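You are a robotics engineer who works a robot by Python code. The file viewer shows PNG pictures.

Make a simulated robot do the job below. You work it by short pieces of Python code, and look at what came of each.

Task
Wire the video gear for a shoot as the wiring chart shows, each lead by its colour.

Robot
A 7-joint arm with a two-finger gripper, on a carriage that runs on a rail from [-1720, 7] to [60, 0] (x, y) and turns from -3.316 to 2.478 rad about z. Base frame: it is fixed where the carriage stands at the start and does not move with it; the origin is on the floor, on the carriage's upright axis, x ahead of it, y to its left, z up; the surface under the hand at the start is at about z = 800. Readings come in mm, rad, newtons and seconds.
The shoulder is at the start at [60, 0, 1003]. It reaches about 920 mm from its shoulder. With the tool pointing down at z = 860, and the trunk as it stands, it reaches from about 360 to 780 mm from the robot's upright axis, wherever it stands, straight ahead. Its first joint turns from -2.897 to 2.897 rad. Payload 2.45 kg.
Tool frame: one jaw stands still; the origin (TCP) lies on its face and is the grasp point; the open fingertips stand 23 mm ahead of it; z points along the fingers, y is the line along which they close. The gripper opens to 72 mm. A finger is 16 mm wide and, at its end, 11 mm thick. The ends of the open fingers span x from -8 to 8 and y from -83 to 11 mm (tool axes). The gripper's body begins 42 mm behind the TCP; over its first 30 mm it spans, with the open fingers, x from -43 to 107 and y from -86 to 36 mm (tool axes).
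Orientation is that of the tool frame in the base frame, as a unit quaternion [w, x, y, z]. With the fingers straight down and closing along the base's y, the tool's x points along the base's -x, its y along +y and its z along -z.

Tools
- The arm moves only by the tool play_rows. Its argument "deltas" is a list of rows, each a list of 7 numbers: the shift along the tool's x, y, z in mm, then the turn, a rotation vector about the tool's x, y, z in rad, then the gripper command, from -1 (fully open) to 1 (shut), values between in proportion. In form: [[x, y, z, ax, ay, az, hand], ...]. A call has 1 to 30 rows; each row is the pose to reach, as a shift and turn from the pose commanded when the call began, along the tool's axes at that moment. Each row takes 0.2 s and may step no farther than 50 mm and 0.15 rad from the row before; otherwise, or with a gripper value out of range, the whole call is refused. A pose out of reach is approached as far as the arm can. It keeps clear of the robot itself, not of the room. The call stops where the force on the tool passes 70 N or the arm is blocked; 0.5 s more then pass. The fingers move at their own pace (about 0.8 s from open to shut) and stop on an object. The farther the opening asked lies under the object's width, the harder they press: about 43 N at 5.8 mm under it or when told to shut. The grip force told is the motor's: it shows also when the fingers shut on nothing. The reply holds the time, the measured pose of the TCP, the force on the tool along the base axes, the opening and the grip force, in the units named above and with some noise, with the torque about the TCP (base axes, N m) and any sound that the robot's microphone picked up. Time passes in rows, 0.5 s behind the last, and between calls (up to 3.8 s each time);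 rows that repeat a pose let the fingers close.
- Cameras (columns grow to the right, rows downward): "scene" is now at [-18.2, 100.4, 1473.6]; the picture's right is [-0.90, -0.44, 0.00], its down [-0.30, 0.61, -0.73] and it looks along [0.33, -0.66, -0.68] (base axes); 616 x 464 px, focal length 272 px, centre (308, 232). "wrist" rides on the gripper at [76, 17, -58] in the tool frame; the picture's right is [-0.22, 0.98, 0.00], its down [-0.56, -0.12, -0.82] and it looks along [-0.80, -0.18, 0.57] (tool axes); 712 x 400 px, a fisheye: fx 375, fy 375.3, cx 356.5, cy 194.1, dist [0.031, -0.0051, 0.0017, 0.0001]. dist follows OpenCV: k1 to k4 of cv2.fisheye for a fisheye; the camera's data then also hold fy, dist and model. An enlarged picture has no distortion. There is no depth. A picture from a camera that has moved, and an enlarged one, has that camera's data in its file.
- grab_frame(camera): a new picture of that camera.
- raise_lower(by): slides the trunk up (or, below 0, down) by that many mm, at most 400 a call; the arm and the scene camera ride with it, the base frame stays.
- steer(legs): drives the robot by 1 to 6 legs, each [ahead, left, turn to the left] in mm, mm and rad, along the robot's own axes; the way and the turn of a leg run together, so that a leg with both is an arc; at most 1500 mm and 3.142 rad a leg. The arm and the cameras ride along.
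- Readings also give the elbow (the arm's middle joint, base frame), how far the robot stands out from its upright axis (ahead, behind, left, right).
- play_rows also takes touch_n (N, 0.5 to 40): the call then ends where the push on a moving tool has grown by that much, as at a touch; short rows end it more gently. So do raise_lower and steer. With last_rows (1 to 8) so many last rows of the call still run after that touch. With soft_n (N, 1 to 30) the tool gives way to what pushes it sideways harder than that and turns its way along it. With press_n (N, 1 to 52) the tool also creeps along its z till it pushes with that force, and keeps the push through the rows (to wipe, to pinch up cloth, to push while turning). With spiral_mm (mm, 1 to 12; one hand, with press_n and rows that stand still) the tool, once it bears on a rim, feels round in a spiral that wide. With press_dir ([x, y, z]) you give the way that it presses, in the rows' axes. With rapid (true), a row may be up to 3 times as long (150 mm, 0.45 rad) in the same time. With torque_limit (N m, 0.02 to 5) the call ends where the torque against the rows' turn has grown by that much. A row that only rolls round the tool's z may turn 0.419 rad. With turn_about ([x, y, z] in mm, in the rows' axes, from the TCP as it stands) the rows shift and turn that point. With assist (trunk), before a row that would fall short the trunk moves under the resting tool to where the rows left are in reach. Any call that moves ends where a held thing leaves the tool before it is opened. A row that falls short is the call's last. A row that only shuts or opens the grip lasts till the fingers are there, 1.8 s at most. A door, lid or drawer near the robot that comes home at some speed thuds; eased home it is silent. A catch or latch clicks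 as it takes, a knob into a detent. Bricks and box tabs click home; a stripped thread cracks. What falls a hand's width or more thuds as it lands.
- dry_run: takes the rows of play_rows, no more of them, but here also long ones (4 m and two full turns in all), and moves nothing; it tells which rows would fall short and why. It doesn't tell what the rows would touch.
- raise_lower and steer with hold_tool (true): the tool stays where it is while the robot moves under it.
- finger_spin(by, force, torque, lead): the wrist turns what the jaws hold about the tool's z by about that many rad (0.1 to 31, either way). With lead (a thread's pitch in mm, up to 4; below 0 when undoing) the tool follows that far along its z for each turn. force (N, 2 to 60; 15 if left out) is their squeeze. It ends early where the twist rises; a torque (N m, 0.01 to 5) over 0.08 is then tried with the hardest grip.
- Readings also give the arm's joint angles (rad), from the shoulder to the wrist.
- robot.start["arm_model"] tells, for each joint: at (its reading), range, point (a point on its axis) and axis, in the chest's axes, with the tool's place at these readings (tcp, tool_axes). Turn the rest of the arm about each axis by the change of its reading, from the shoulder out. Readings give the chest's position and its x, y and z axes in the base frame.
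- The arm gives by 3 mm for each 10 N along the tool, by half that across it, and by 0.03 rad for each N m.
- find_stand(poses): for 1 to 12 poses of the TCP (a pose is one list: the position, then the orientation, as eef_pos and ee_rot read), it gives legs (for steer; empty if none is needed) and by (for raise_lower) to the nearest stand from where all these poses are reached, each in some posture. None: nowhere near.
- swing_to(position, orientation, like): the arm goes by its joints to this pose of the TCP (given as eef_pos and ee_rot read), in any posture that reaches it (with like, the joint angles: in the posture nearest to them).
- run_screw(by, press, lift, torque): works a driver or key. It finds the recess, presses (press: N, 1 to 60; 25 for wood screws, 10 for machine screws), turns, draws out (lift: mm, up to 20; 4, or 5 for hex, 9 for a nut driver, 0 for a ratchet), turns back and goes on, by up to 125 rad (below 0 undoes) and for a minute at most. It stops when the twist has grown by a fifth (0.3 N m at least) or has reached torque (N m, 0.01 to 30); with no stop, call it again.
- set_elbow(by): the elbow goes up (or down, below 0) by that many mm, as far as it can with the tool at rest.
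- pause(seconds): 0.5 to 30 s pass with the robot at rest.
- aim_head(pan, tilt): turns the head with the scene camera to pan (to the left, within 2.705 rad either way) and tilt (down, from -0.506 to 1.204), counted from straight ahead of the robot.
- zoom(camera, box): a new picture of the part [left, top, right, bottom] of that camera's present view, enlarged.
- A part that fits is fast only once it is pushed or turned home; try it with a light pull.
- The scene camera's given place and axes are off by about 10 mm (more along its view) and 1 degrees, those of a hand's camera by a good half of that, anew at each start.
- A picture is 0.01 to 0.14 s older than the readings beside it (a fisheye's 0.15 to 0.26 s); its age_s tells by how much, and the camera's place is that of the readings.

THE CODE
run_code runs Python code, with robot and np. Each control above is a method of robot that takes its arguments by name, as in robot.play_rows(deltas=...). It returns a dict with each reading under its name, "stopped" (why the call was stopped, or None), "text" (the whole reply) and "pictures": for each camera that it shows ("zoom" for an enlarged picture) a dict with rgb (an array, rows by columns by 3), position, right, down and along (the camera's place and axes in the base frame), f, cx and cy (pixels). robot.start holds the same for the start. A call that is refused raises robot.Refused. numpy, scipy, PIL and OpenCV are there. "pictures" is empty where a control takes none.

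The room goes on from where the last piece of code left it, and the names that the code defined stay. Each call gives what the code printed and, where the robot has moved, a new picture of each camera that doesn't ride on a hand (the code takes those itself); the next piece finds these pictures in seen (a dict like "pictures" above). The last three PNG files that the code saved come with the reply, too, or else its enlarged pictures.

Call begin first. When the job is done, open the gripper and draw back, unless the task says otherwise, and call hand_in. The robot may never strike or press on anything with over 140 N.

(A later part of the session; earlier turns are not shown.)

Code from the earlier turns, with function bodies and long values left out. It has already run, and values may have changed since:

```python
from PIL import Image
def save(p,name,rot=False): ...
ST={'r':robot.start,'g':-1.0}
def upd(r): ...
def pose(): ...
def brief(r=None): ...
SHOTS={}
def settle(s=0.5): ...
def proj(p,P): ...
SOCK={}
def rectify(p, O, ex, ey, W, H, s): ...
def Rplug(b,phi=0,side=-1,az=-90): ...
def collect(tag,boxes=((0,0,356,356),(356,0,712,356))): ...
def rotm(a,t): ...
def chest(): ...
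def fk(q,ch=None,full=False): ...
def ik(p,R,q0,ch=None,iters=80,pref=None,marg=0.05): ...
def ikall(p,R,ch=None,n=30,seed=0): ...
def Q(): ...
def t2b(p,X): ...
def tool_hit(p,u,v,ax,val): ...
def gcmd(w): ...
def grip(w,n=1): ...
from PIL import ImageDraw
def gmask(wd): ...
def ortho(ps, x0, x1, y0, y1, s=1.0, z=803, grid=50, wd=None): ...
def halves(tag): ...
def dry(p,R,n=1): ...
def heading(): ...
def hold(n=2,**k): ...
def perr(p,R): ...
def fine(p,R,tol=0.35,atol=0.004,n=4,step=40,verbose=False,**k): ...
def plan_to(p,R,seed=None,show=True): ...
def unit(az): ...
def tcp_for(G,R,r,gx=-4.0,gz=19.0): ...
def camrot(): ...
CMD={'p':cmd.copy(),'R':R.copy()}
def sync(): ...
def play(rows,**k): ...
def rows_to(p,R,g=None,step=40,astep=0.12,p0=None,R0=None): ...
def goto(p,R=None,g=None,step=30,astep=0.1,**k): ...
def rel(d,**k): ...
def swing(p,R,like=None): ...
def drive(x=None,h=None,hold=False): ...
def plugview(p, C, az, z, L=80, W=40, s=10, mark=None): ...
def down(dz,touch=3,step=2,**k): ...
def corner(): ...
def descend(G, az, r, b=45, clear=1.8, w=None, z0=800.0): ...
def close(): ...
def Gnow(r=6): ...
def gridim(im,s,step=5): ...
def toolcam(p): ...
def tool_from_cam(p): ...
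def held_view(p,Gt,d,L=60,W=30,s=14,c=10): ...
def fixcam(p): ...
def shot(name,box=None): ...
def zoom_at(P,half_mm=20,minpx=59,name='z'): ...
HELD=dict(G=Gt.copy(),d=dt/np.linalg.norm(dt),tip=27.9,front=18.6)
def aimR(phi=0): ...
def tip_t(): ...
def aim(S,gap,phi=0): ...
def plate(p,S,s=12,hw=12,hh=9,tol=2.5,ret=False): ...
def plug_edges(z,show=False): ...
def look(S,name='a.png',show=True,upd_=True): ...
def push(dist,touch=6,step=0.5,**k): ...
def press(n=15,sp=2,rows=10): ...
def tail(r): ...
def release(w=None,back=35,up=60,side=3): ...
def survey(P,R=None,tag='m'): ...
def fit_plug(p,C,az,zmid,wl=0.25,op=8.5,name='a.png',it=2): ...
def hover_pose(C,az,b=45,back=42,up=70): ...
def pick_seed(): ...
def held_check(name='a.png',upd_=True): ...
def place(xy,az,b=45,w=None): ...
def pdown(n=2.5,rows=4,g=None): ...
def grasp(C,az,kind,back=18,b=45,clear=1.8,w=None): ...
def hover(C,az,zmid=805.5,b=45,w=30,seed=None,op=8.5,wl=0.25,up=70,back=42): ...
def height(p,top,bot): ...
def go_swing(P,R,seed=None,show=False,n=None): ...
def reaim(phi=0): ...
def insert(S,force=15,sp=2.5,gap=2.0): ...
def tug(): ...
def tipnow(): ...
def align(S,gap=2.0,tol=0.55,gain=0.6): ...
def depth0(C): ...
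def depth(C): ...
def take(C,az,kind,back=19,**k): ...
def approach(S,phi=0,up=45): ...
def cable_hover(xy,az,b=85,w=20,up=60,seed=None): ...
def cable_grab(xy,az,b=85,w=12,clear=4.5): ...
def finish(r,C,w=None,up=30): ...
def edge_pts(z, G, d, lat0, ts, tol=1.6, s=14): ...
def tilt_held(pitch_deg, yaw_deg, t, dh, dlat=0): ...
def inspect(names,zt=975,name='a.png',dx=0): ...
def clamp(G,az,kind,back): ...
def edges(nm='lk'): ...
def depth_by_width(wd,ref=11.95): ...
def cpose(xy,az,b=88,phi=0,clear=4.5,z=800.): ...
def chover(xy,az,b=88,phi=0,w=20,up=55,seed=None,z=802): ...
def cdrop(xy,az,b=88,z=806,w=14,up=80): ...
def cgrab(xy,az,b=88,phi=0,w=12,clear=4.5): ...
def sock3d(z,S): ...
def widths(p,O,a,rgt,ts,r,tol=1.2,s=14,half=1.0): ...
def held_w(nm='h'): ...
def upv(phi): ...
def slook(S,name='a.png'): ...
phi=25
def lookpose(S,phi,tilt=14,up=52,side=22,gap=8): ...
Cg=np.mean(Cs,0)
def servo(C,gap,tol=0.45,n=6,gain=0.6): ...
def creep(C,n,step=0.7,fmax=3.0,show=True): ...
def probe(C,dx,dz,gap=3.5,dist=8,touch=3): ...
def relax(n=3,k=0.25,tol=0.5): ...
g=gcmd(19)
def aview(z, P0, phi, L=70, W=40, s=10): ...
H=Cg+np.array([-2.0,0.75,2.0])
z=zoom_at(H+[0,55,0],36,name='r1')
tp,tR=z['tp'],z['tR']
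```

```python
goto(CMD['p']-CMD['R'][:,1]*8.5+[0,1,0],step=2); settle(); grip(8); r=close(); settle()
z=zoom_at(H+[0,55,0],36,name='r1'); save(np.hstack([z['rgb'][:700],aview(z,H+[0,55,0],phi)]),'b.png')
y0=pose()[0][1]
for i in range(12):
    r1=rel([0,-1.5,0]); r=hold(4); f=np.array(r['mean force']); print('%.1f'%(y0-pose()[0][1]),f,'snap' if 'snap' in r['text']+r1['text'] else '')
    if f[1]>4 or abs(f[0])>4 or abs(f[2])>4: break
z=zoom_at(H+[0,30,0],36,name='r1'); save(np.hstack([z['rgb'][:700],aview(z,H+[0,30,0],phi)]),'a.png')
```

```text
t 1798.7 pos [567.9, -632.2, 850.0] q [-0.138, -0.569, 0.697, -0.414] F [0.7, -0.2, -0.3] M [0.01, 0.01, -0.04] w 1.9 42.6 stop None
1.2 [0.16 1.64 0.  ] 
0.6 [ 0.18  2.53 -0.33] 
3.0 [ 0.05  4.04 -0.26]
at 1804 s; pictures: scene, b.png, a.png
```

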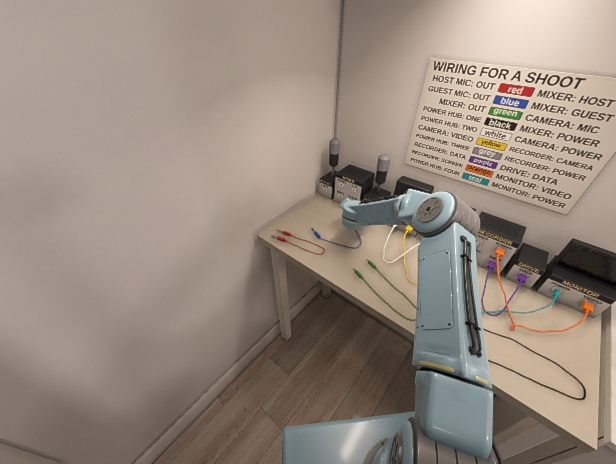

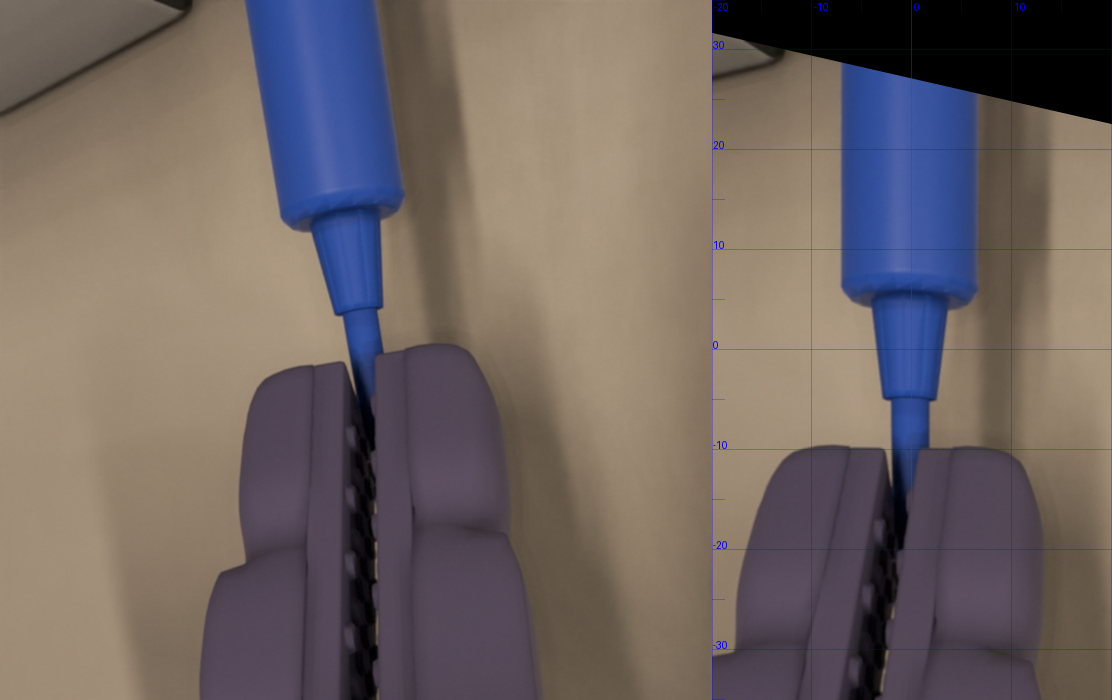

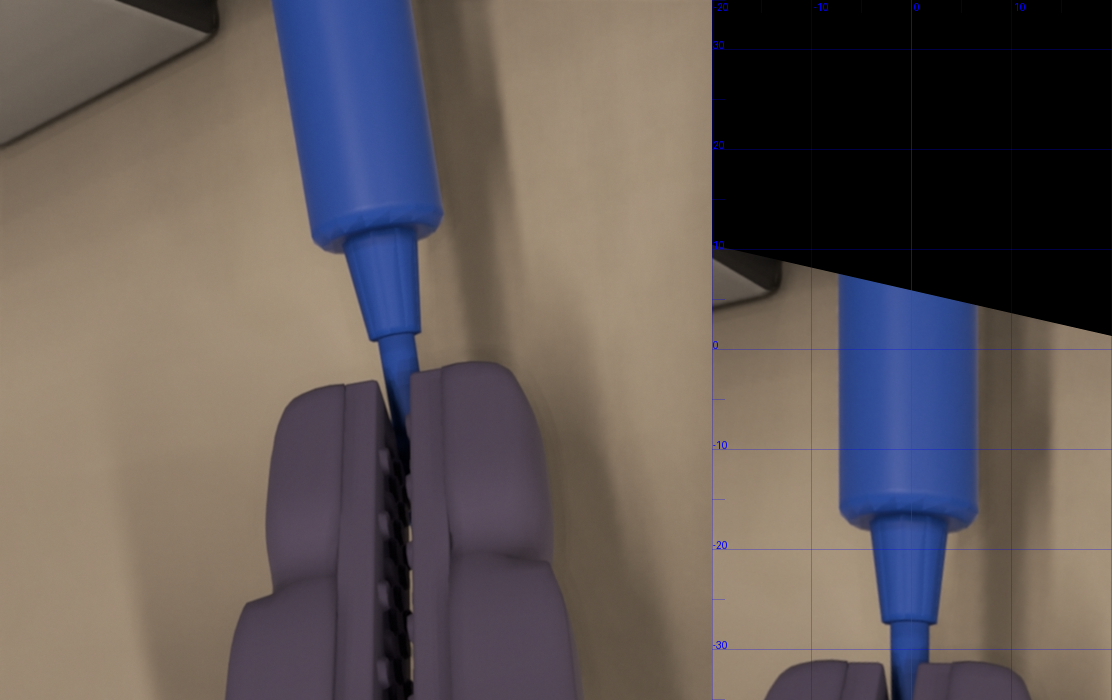

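```python
for i in range(14):
    r1=rel([0,-1.5,0]); r=hold(4); f=np.array(r['mean force']); sn='snap' in r['text']+r1['text']; print('%.1f'%(y0-pose()[0][1]),f,'snap' if sn else '')
    if f[1]>9 or abs(f[0])>4 or abs(f[2])>4 or sn: break
z=zoom_at(H+[0,40,0],36,name='r1'); save(np.hstack([z['rgb'][:700],aview(z,H+[0,40,0],phi)]),'a.png')
```

```text
4.6 [-0.15  2.31 -0.02] 
5.6 [ 0.11  2.91 -0.14] 
8.0 [-0.03  3.13  0.21] 
8.1 [0.37 4.44 0.16] 
9.7 [-0.18  5.51 -0.25] 
11.0 [ 0.54  6.5  -0.64] 
11.5 [ 0.89  7.24 -1.22] 
12.9 [ 0.2   8.43 -0.79] 
13.0 [ 0.41  9.66 -0.64]
at 1817 s; pictures: scene, a.png
```

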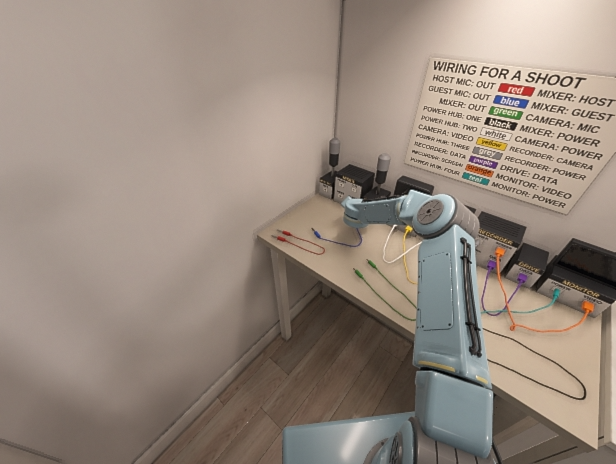

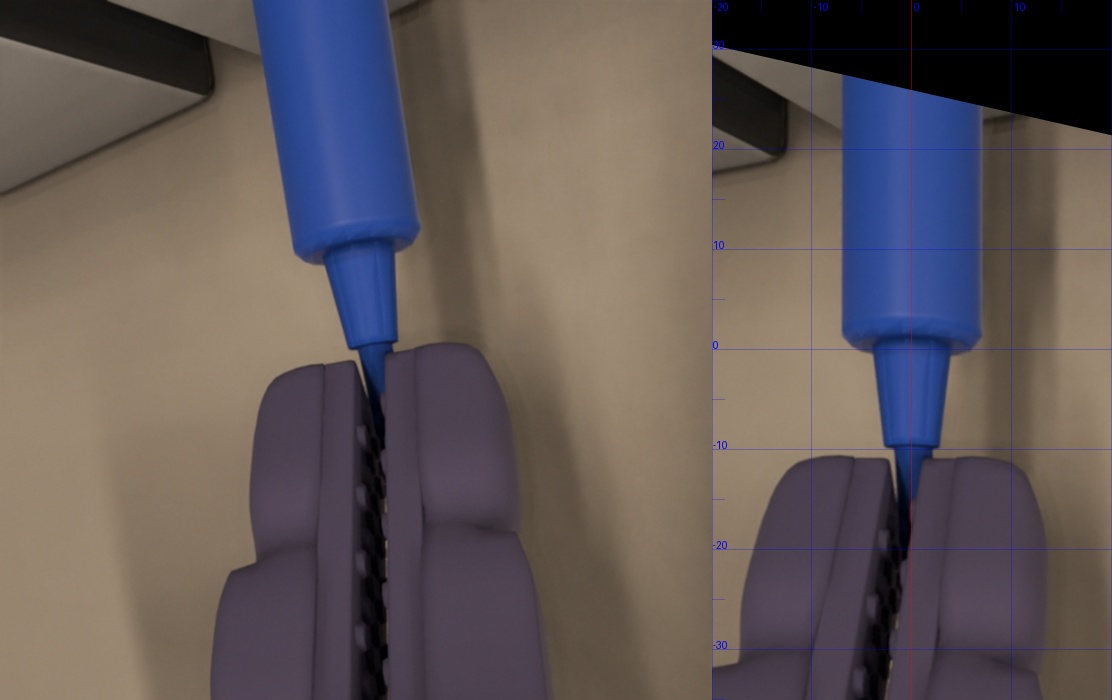

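```python
rel([0,3.5,0],step=1.5); r=hold(3); print(r['mean force'])
grip(19.5); goto(CMD['p']+CMD['R'][:,1]*8.3,step=2); settle()
z=zoom_at(H+[0,30,0],36,name='r1'); save(np.hstack([z['rgb'][:700],aview(z,H+[0,30,0],phi)]),'b.png')
u=upv(phi); rg=np.array([-u[2],0,u[0]])
print(widths(z,H,np.array([0,1.,0]),rg,[22,26,30,34],6.95).T)
```

```text
[0.85, 5.65, -1.08]
[[22.   26.   30.   34.  ]
 [13.93 13.91 13.91 13.91]
 [-0.1  -0.13 -0.15 -0.16]]
at 1822 s; pictures: scene, b.png
```

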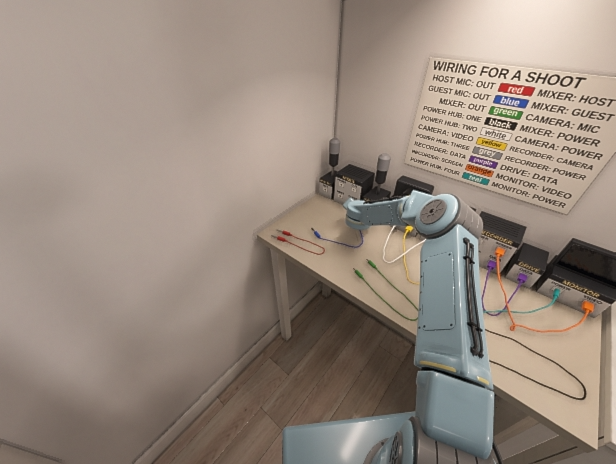

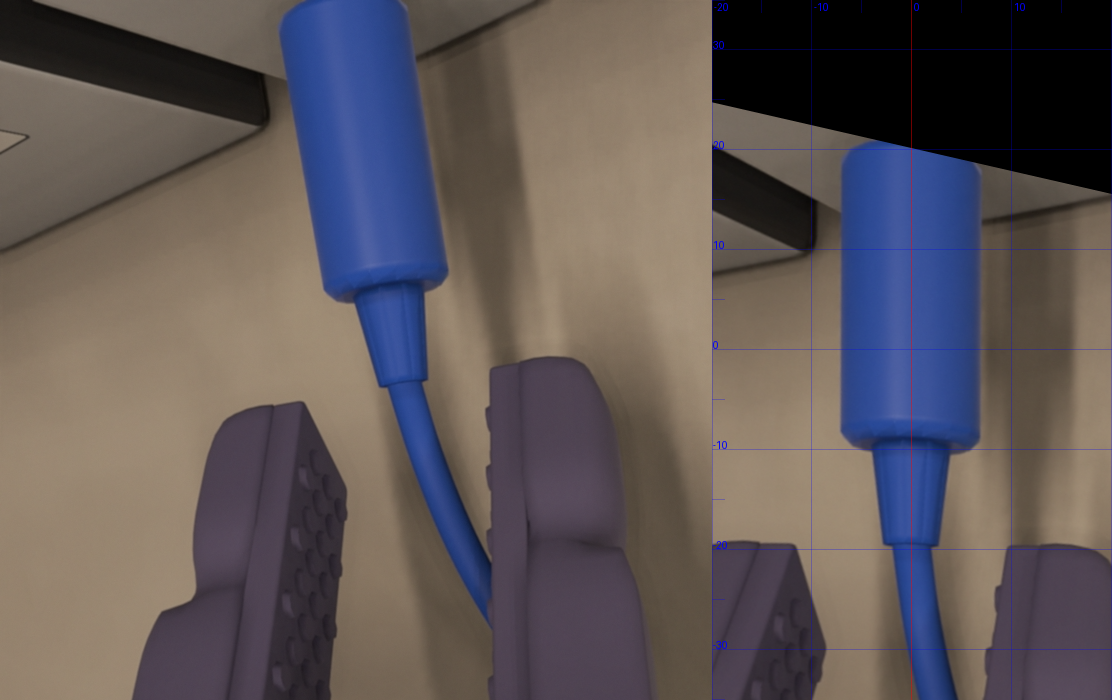

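```python
rel(np.array([0,-28,0])+upv(phi)*2.5,step=3,touch_n=3); goto(CMD['p']-CMD['R'][:,1]*2.0,step=1); r=close(); relax()
z=zoom_at(H+[0,20,0],30,name='r1'); save(np.hstack([z['rgb'][:700],aview(z,H+[0,20,0],phi)]),'b.png')
y0=shot('p')['tp'][1]
for i in range(22):
    r1=rel([0,-1.0,0]); r=hold(4); f=np.array(r['mean force']); sn='snap' in r['text']+r1['text']; print('%.1f'%(y0-shot('p')['tp'][1]),f,'snap' if sn else '')
    if f[1]>16 or sn: break
    if abs(f[0])>1.2 or abs(f[2])>1.2: rel([0.25*f[0],0,0.25*f[2]])
z=zoom_at(H+[0,20,0],30,name='in'); save(np.hstack([z['rgb'][:700],aview(z,H+[0,20,0],phi)]),'a.png')
```

```text
t 1826.2 pos [560.7, -674.4, 849.1] q [-0.135, -0.571, 0.696, -0.414] F [1.6, -0.9, 0.9] M [-0.09, -0.02, 0.04] w 12.5 43.5 stop None
   F [ 1.36 -1.1   1.24]
   F [ 1.44 -0.86  0.85]
   F [ 0.07  0.2  -1.44]
-0.0 [-0.25  0.13 -1.49] 
0.6 [-0.66  3.46 -1.9 ] 
0.6 [-2.36  6.05  0.02] 
0.6 [-1.95  7.29  0.52] 
-0.2 [-2.21  9.78  0.01] 
-0.1 [ 1.82  9.58 -0.38] 
1.2 [-0.04 11.64  0.01] 
1.2 [ 0.   11.64 -0.13] 
4.2 [0.2  9.24 0.03] 
4.2 [0.03 8.74 0.09] 
6.0 [-0.22  8.74 -0.34] 
6.2 [-0.21  8.95 -1.63] 
7.3 [-0.46  8.96 -0.12] 
8.7 [ 0.93  7.75 -0.14] 
9.1 [-0.2   8.65  0.23] snap
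at 1853 s; pictures: scene, b.png, a.png
```

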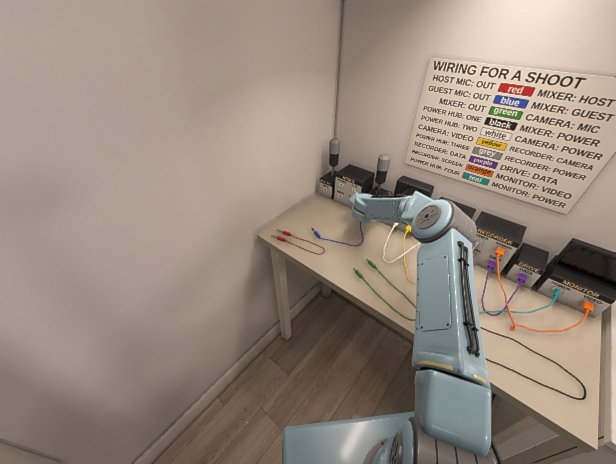

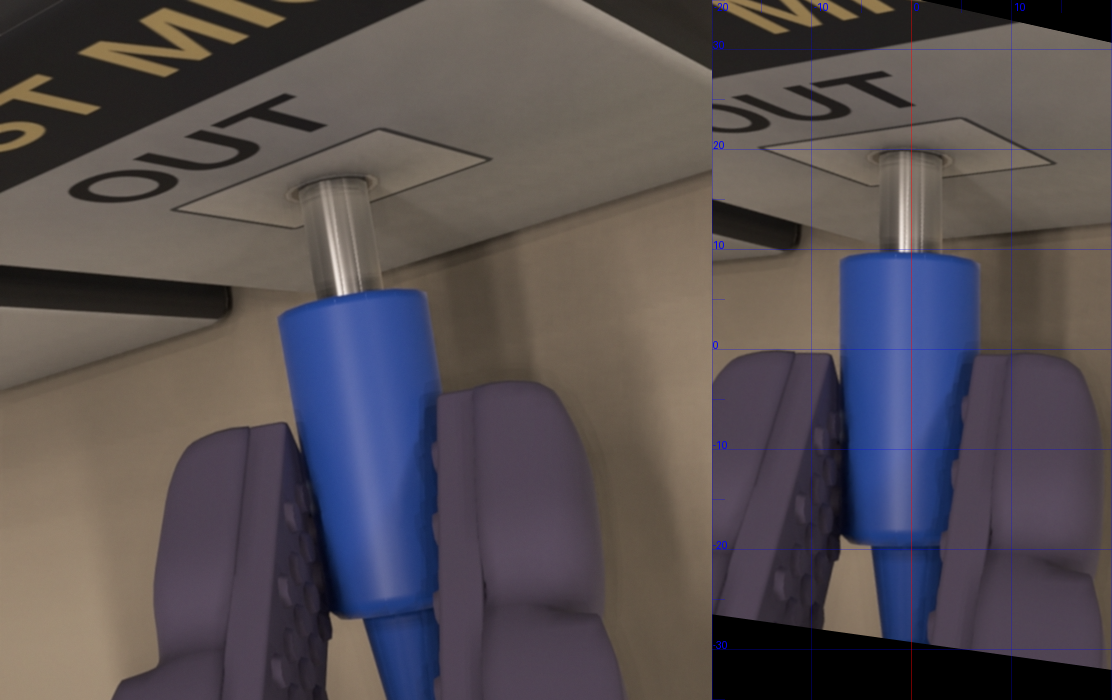

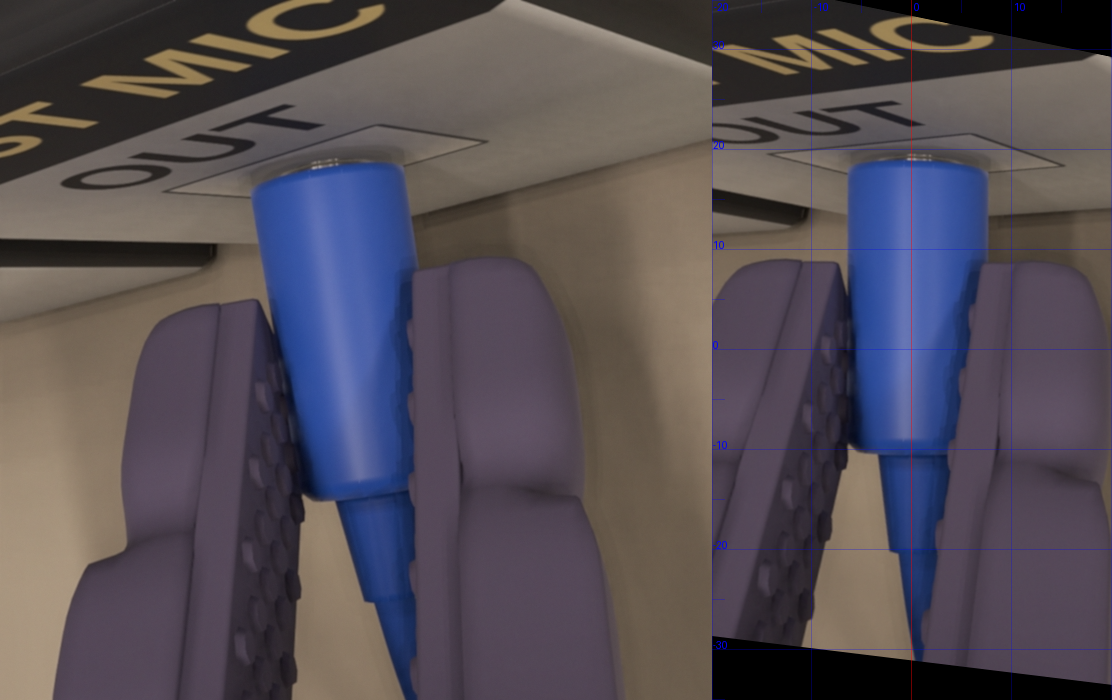

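```python
r=press(15,0,6); print(tail(r)); z=zoom_at(H+[0,15,0],26,name='in')
ok=tug(); print(ok)
release(w=22,up=30); settle(); z=zoom_at(H+[0,15,0],30); save(np.hstack([SHOTS['in']['rgb'],z['rgb']]),'b.png'); rel([0,50,70])
pa=survey([590,-540,990],Rplug(42,0,-1,-55)); pb=survey([610,-440,990],Rplug(42,0,-1,-50),tag='n')
save(ortho(pa+pb,380,840,-740,-330,2.2),'a.png')
```

```text
['ft_force: [-2.0, 15.1, 0.3]', 'mean force: [-1.67, 13.32, -0.1]', 'moment: [0.24, 0.02, 0.09]', 'gripper_width: 12.5', 'gripper_force: 42.8']
pull 8.0 N, gave 0.10 mm
False
resync [-0.87 -7.92 -2.65]
t 1864.9 pos [550.0, -674.0, 908.9] q [-0.137, -0.569, 0.698, -0.412] F [-0.1, 0.5, 0.6] M [0.02, 0.02, 0.04] w 22.7 0.0 stop None
at 1871 s; pictures: scene, b.png, a.png
```

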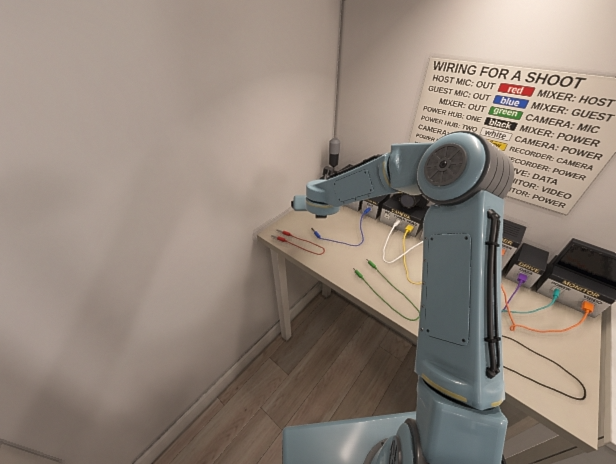

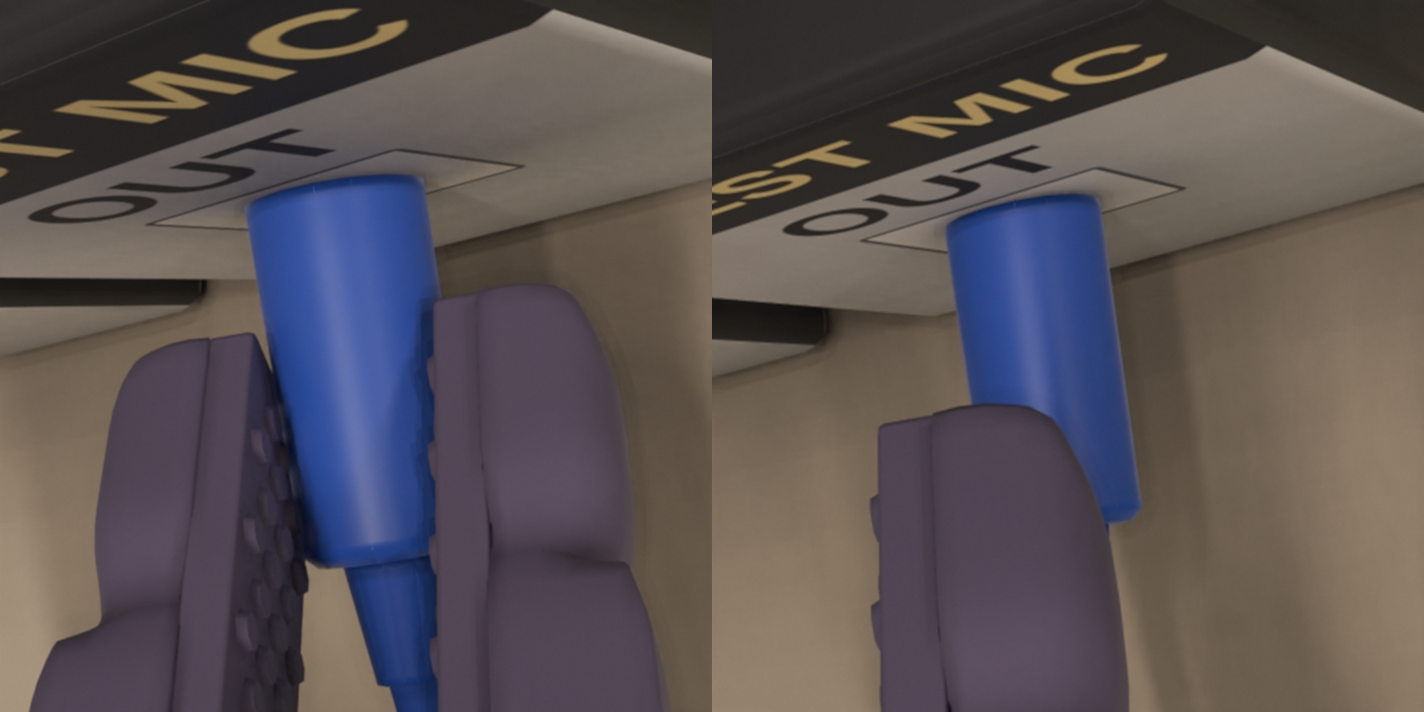

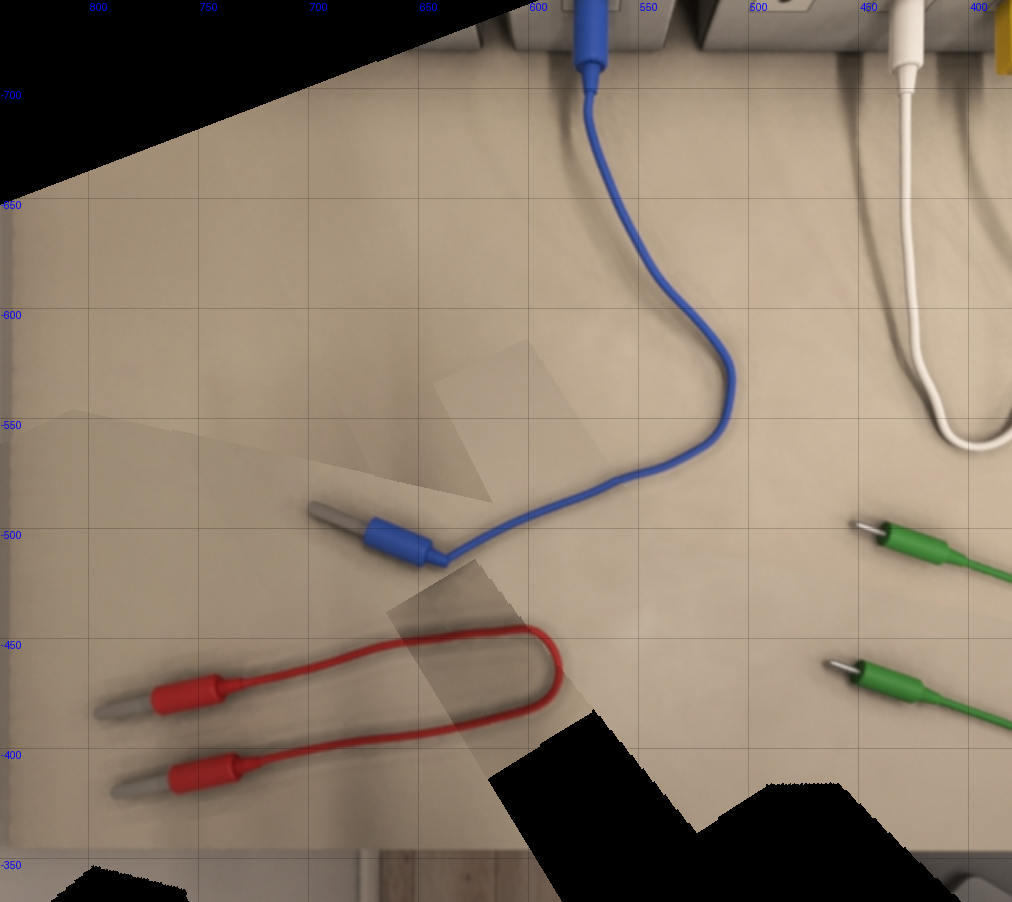

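```python
C,az=hover([659,-494],-23,w=26,zmid=806.7,op=10,seed=[0.0,0.9,0,1.3,-2.0,-0.3,-1.2],back=42,up=75)
```

```text
q [ 0.2   0.74  0.29  1.66 -1.88 -0.13 -1.59]
plug centre [ 657.34 -493.43  806.7 ] az -22.4 width 13.8 length 29.5
at 1876 s; pictures: scene, a.png
```

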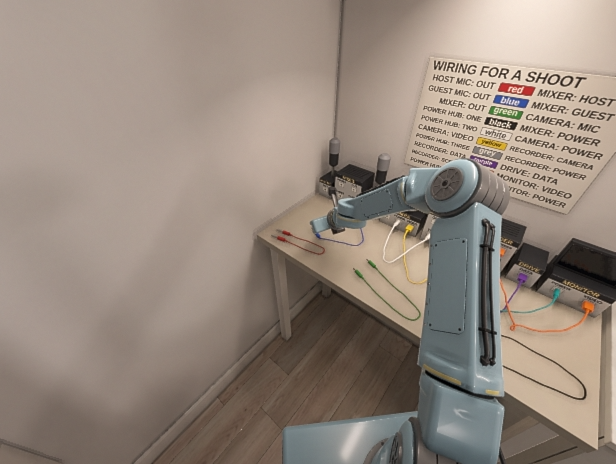

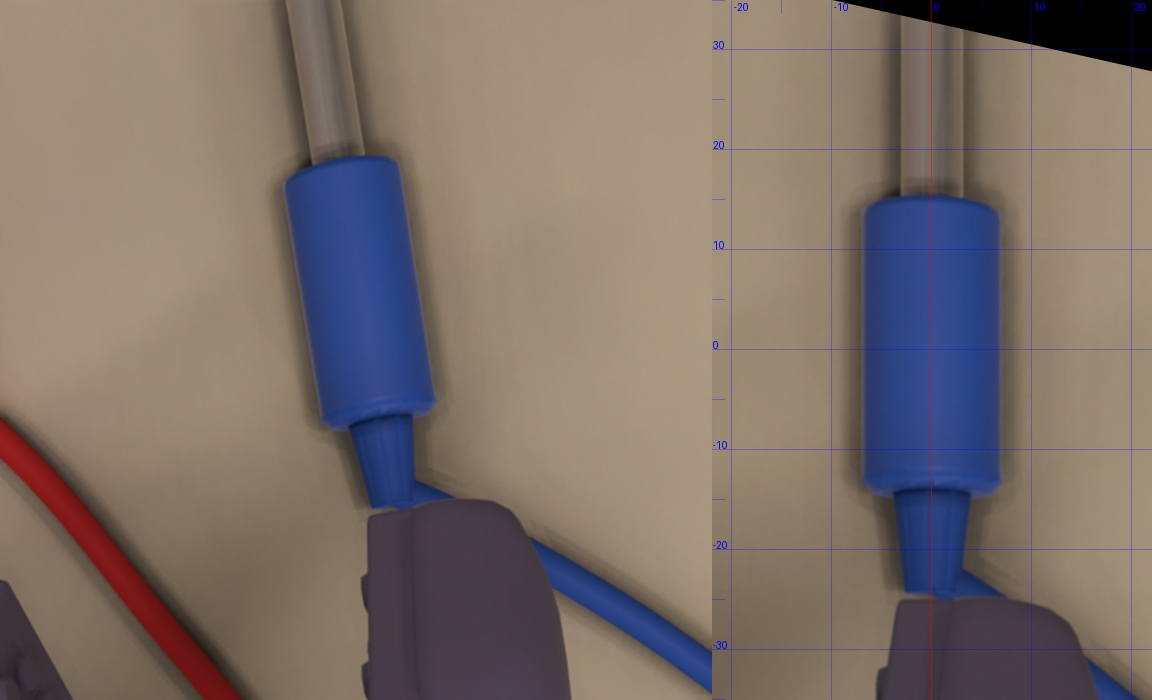

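```python
print('Cg',Cg,'H',H,'S',SOCK['guest'])
for nm in('r1',):
    Cc,o=sock3d(SHOTS[nm],H); print(nm,Cc,np.array(o),Cc-Cg)
z=take(C,az,'jack',back=19); HELD['r']=6.95; held_w()
goto([600,-590,880],Rplug(45,0,-1,-85),step=12,astep=0.08,touch_n=4)
place([603,-625],-88,w=24); print(Q())
pa=survey([610,-560,980],Rplug(42,0,-1,-65)); save(ortho(pa,380,840,-740,-330,2.2),'a.png')
```

```text
Cg [ 573.91 -719.16  838.57] H [ 571.91 -718.41  840.57] S [ 571.82 -716.2   840.1 ]
r1 [ 572.74 -718.36  839.54] [23.79 17.87  0.14] [-1.17  0.8   0.97]
err at 15 up [-0.73  1.76 -0.12]
stopped in row 16: the force on the tool changed by as much as was asked; the commanded pose now lies on the row's line, as far along as the tool got corner [ 650.19 -500.03  799.67] aim [ 649.53 -499.51  800.  ] F [0.0, -0.2, 0.7]
pressed [ 650.23 -499.89  799.7 ] [-0.6, 0.1, 2.5] [-0.89, -0.51, 2.1]
t 1884.8 pos [639.5, -494.6, 822.6] q [0.075, 0.905, -0.18, 0.377] F [0.5, 0.1, 2.8] M [0.02, -0.03, 0.07] w 12.7 42.5 stop None
corner [ 649.38 -498.69  800.72]
held [-2.08 -6.85 17.75] [0.7  0.   0.71]
plug lat 0.52 width 13.70 front 0.36 w 12.7 F [0.2, 0.5, 0.5]
body [[-15.   -12.    -9.    -6.    -3.  ]
 [ 13.1   12.91  12.97  13.69  13.7 ]
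 [ -1.    -0.74  -0.34   0.01   0.  ]]
tip [[ 4.    8.   12.   16.   19.  ]
 [ 6.08  6.09  6.09  6.08  6.04]
 [-0.   -0.02 -0.01 -0.02 -0.03]]
stopped in row 12: the force on the tool changed by as much as was asked; the commanded pose now lies on the row's line, as far along as the tool got [ 597.13 -625.47  799.66]
t 1902.2 pos [593.5, -602.8, 894.9] q [0.269, 0.665, -0.639, 0.277] F [0.1, -0.9, 0.8] M [-0.03, 0.0, -0.02] w 23.8 0.0 stop None
[ 0.15  1.06  0.42  1.18 -1.7   0.98 -1.69]
at 1904 s; pictures: scene, h.png, a.png
```

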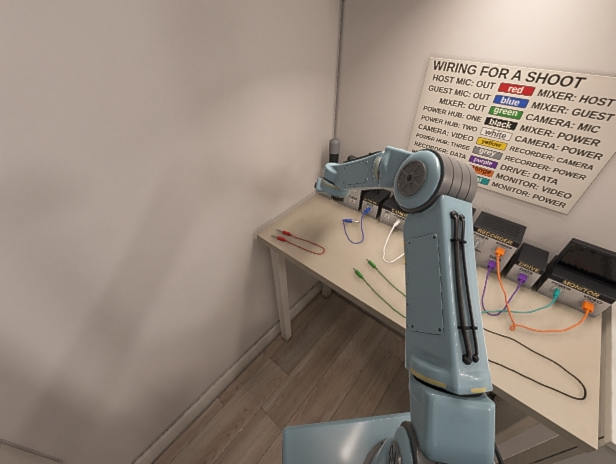

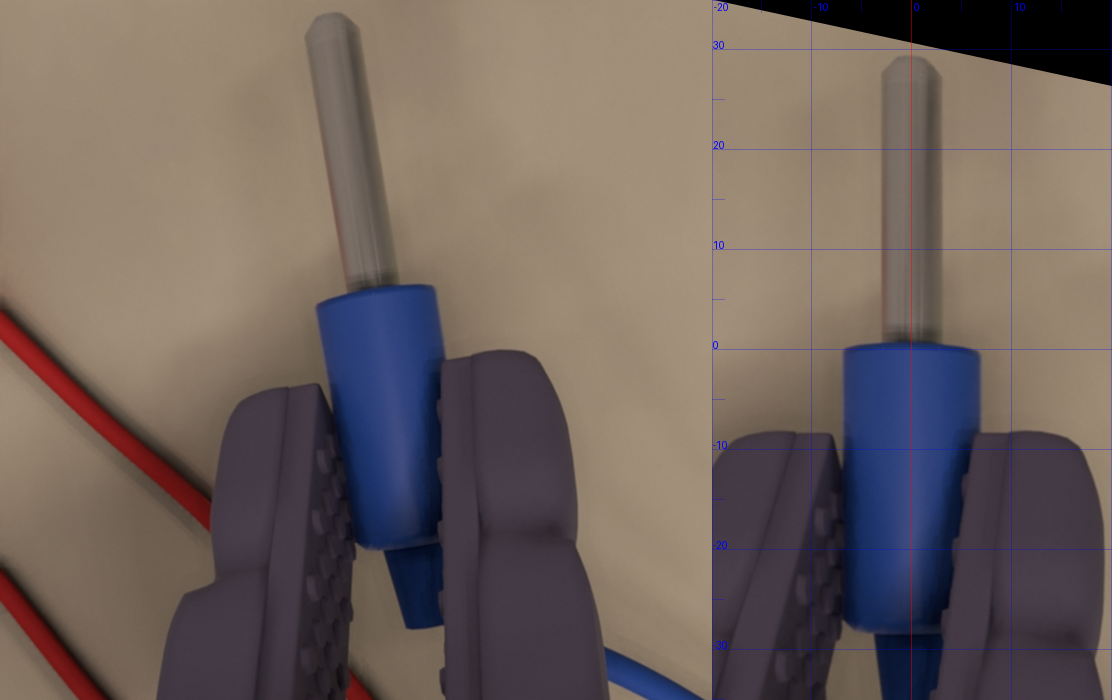

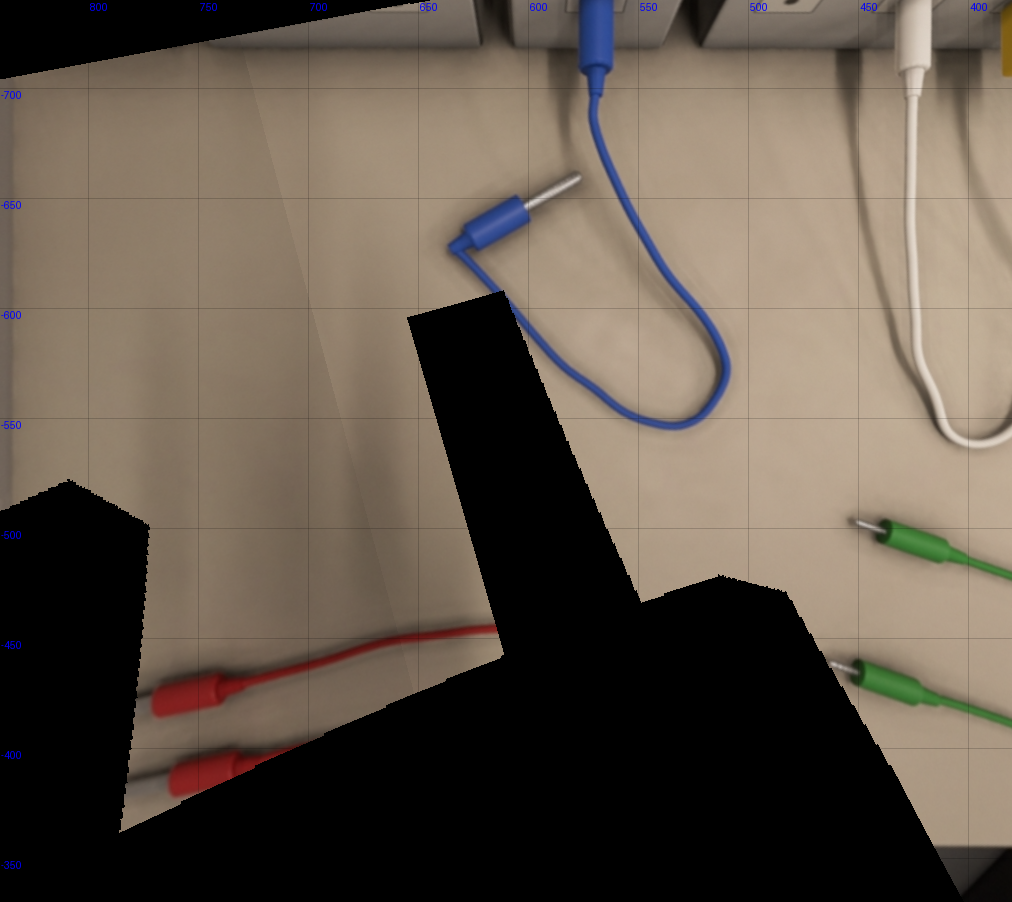

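```python
c,Rc=chest(); print(c,heading())
pp,RR,pts,axs=fk(Q(),None,True); print(pts); print(pp,pose()[0])
# wrist distance against q4
for q4 in (0.03,0.05,0.08,0.12,0.2,0.3):
    q=np.array([0,1.4,0,q4,0,0,0.]); _,_,pts,_=fk(q,None,True); print(q4,np.linalg.norm(pts[5]-pts[1]))
Sh=pts[1]; print('shoulder',Sh)
def reach(b,phi,xt,zt,yt,L=733.5,dz=20,X=790.5):
    R=Rplug(b,phi); Wt=np.array([0,0,-181.6]); o=R@(Wt-np.array([xt,yt,zt]))
    wx=X+o[0]-Sh[0]; wy=-np.sqrt(L**2-dz**2-wx**2)+Sh[1]
    body=min((R@(np.array([x_,36,z_])-[xt,yt,zt]))[2] for x_ in(-43,40) for z_ in(-42,-72))
    return wy-o[1],840+o[2],840+body
for phi in (60,65,70,75,80,85):
    print(phi,[ (b,np.round(reach(b,phi,7,23,-7),1).tolist()) for b in (40,45,48,52)])
```

```text
[  58.4   -0.2 1003.9] -0.7750746721416952
[[ 101.26  -42.19  835.5 ]
 [ 101.26  -42.19 1003.9 ]
 [ 148.73 -120.83 1083.77]
 [ 287.48 -312.59 1245.56]
 [ 379.36 -368.5  1219.68]
 [ 552.99 -438.37 1103.32]
 [ 574.97 -485.44 1056.39]]
[ 610.02 -560.46  981.57] [ 609.6 -560.3  980.2]
0.03 731.0893685713652
0.05 731.7099026892276
0.08 732.5051858849805
0.12 733.3123174557803
0.2 734.0571925394711
0.3 733.3570534199883
shoulder [ 101.26  -42.19 1003.9 ]
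60 [(40, [-656.5, 897.0, 804.5]), (45, [-659.5, 903.8, 808.1]), (48, [-659.8, 907.6, 810.2]), (52, [-658.7, 912.4, 813.0])]
65 [(40, [-662.2, 887.0, 802.5]), (45, [-665.5, 892.7, 805.5]), (48, [-666.1, 895.9, 807.3]), (52, [-665.2, 900.0, 809.7])]
70 [(40, [-666.7, 876.6, 800.8]), (45, [-670.3, 881.2, 803.2]), (48, [-671.0, 883.8, 804.7]), (52, [-670.3, 887.1, 806.6])]
75 [(40, [-670.1, 865.9, 799.4]), (45, [-673.9, 869.4, 801.2]), (48, [-674.7, 871.4, 802.3]), (52, [-674.2, 873.9, 803.8])]
80 [(40, [-672.2, 855.0, 798.3]), (45, [-676.2, 857.4, 799.5]), (48, [-677.1, 858.7, 800.2]), (52, [-676.7, 860.4, 801.2])]
85 [(40, [-673.2, 844.0, 797.5]), (45, [-677.3, 845.2, 798.1]), (48, [-678.3, 845.9, 798.5]), (52, [-677.9, 846.7, 798.9])]
at 1904 s; pictures: none, as the robot has not moved
```

```python
def xpose(P,b,phi,pt=(7,-7,23)):
    R=Rplug(b,phi); return np.array(P,float)-R@np.array(pt,float),R
grip(14)
goto([620,-520,990],Rplug(45,20))
upd(robot.raise_lower(by=-95,hold_tool=True)); settle(); sync(); print(chest()[0],Q())
T,R=xpose([790,-672,840],47,75)
for q in ikall(T,R,n=25): print(q)
```

```text
[ 58.3   0.1 907.6] [ 0.21  0.73  0.64  1.33 -1.59  1.   -1.54]
[-0.11  1.48 -0.4   0.35  2.81  0.06  2.09]
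[ 0.1   1.66  1.81  0.35 -2.79  0.34 -0.94]
[-0.03  1.47  0.13  0.35  0.8  -0.1  -2.62]
[ 0.08  1.54  1.03  0.35  0.8  -0.24  2.84]
[-0.    1.47  0.3   0.35 -2.34  0.13  0.25]
[-0.12  1.48 -0.47  0.35 -0.46 -0.07 -0.79]
[-0.1   1.47 -0.33  0.35 -0.12 -0.06 -1.27]
[-0.08  1.47 -0.17  0.35  0.35 -0.06 -1.9 ]
[-0.07  1.47 -0.13  0.35  0.44 -0.06 -2.02]
[-0.2   1.63 -1.62  0.35  2.35  0.25 -2.61]
[-0.13  1.49 -0.56  0.35 -0.61 -0.08 -0.54]
[ 0.1   1.59  1.34  0.35  0.7  -0.29  2.65]
[-0.07  1.47 -0.16  0.35 -2.81  0.06  1.2 ]
[ 0.09  1.55  1.11  0.35  0.78 -0.26  2.8 ]
[-0.19  1.56 -1.15  0.35  2.26  0.17 -2.95]
[-0.19  1.56 -1.14  0.35  2.25  0.17 -2.95]
[ 0.08  1.54  1.    0.35  0.81 -0.24  2.86]
[-0.09  1.47 -0.26  0.35  0.09 -0.06 -1.54]
[-0.15  1.5  -0.7   0.35  2.36  0.1   2.82]
[-0.11  1.48 -0.4   0.35  2.81  0.06  2.09]
[-0.08  1.47 -0.22  0.35  0.21 -0.06 -1.7 ]
[-0.08  1.47 -0.23  0.35  0.18 -0.06 -1.67]
[-0.06  1.47 -0.08  0.35  0.55 -0.07 -2.18]
[ 0.01  1.48  0.38  0.35 -2.33  0.14  0.15]
[-0.1   1.47 -0.32  0.35 -0.07 -0.06 -1.33]
at 1909 s; pictures: scene
```

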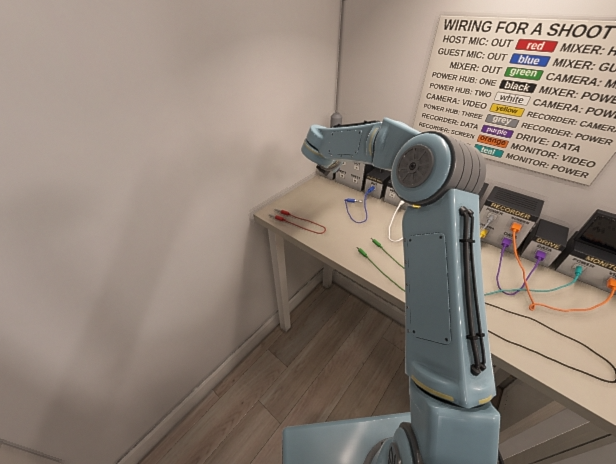

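```python
HS=[0.2,1.3,1.0,0.9,-2.3,0.5,-0.4]
T,R=xpose([770,-615,910],47,75)
go_swing(T,R,HS,show=True); settle(); brief(); print(ST['r']['elbow'] if 'elbow' in ST['r'] else ST['r'].keys())
z1=robot.zoom(camera='scene',box=[250,130,410,250])['pictures']['zoom']; save(z1,'a.png'); save(shot('w'),'b.png')
```

```text
q0 [ 0.21  0.73  0.64  1.33 -1.59  1.   -1.54] q [ 0.27  1.28  1.01  0.99 -2.81  0.62 -0.13] 0.05 0.0
    [ 619.94 -519.68  989.85] [ 0.24 -0.7  -0.67] [-0.24 -0.71  0.66]
    [ 652.17 -538.    979.54] [ 0.33 -0.74 -0.58] [-0.35 -0.67  0.65]
    [ 681.78 -552.94  968.69] [ 0.43 -0.76 -0.5 ] [-0.45 -0.65  0.6 ]
    [ 707.64 -565.28  956.72] [ 0.51 -0.75 -0.41] [-0.54 -0.66  0.52]
    [ 728.95 -575.82  942.9 ] [ 0.59 -0.74 -0.33] [-0.61 -0.67  0.42]
    [ 745.3  -585.27  926.42] [ 0.65 -0.71 -0.25] [-0.65 -0.7   0.3 ]
    [ 756.53 -594.17  906.4 ] [ 0.71 -0.68 -0.19] [-0.66 -0.73  0.18]
q [ 0.27  1.28  1.01  0.98 -2.8   0.61 -0.14]
t 1914.2 pos [757.0, -593.5, 906.9] q [0.194, -0.366, 0.679, -0.606] F [-0.2, 0.4, 1.4] M [0.0, -0.04, 0.02] w 13.2 0.1 stop None
[325.9, -367.2, 1004.2]
at 1914 s; pictures: scene, a.png, b.png
```

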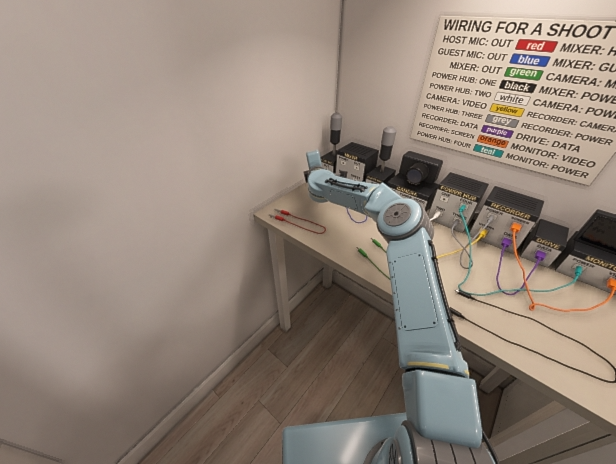

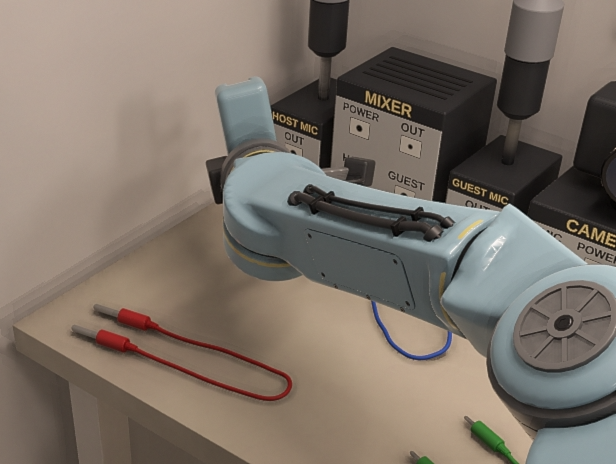

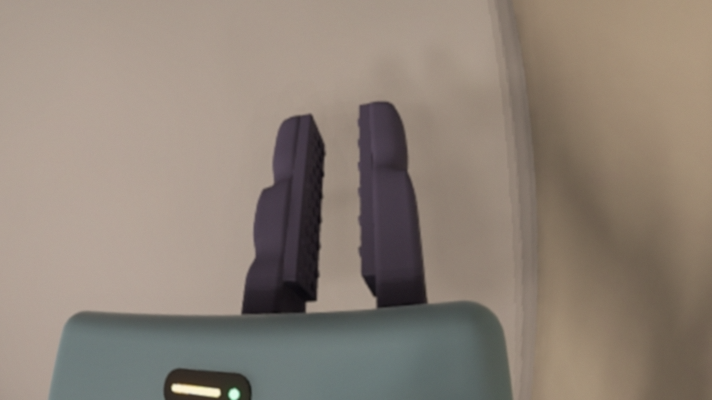

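```python
pp,RR,pts,axs=fk(Q(),None,True); print(pts[5],axs[5])
z2=robot.zoom(camera='scene',box=[290,140,370,220])['pictures']['zoom']
def circ(c,ax,r,n=48):
    e1=np.cross(ax,[0.3,0.5,0.8]); e1/=np.linalg.norm(e1); e2=np.cross(ax,e1); t=np.linspace(0,2*np.pi,n)
    return c+r*(np.cos(t)[:,None]*e1+np.sin(t)[:,None]*e2)
I=Image.fromarray(z2['rgb']).resize((928,928)); d=ImageDraw.Draw(I); k=928/z2['rgb'].shape[0]
def dr(P,col): d.line([tuple(x) for x in proj(z2,P)*k],fill=col)
for h in(-55,55): dr(circ(pts[5]+axs[5]*h,axs[5],42),(255,0,0))
tp,tR=pose()
for zt in(-42,-72): dr(tp+(tR@np.array([[-43,-86,zt],[107,-86,zt],[107,36,zt],[-43,36,zt],[-43,-86,zt]]).T).T,(0,255,0))
dr(circ(tp+tR@np.array([0,0,-100]),tR[:,2],42),(255,255,0))
for P_ in ([756,-424,806],[750,-389,806],SOCK['mix_out'],SOCK['mix_pow']):
    u_,v_=proj(z2,P_)[0]*k; d.ellipse([u_-4,v_-4,u_+4,v_+4],outline=(0,0,255))
save(np.array(I),'a.png')
```

```text
[ 628.33 -471.45  940.68] [ 0.21 -0.25 -0.94]
at 1914 s; pictures: a.png
```

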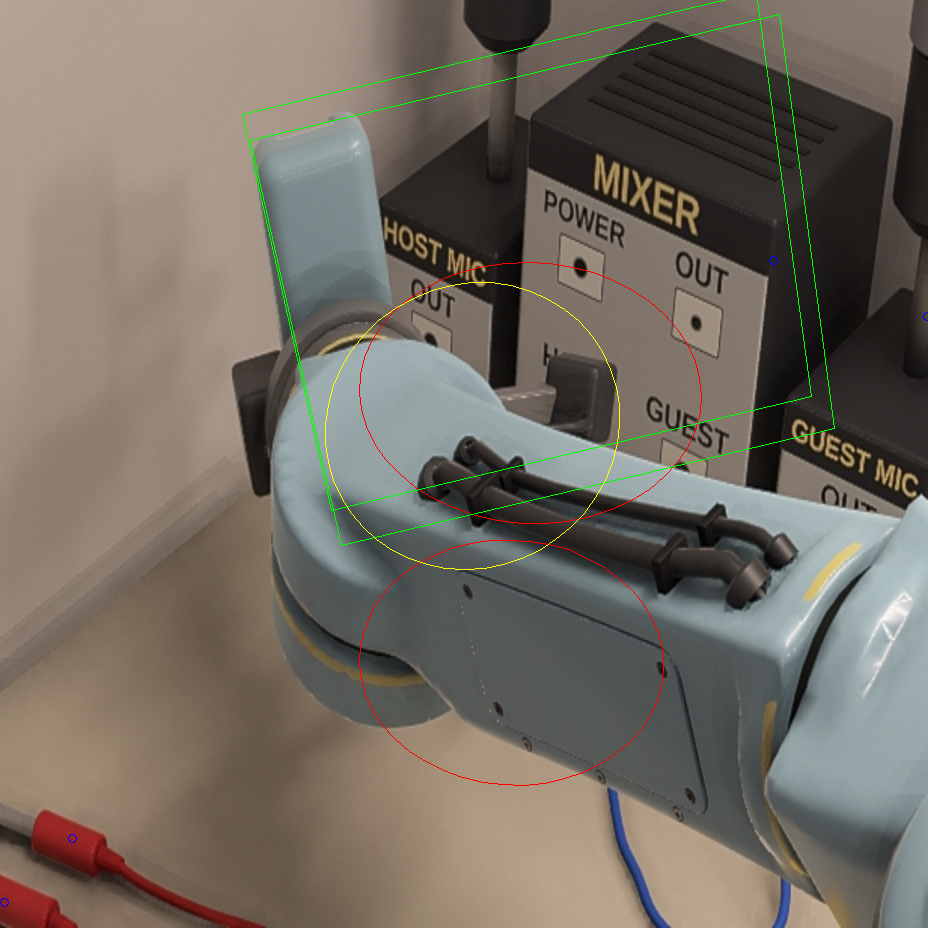

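```python
print(z2['rgb'].shape); k=2
I=Image.fromarray(z2['rgb']).resize((z2['rgb'].shape[1]*2,z2['rgb'].shape[0]*2)); d=ImageDraw.Draw(I)
for h in(-45,45): dr(circ(pts[5]+axs[5]*h,axs[5],40),(255,0,0))
for zt in(-42,-72): dr(tp+(tR@np.array([[-43,-86,zt],[107,-86,zt],[107,36,zt],[-43,36,zt],[-43,-86,zt]]).T).T,(0,255,0))
dr(circ(tp+tR@np.array([0,0,-100]),tR[:,2],36),(255,255,0))
for P_ in ([756,-424,806],[750,-389,806],SOCK['mix_out'],SOCK['mix_pow']):
    u_,v_=proj(z2,P_)[0]*k; d.ellipse([u_-4,v_-4,u_+4,v_+4],outline=(0,0,255))
save(np.array(I),'a.png')
```

```text
(464, 616, 3)
at 1914 s; pictures: a.png
```

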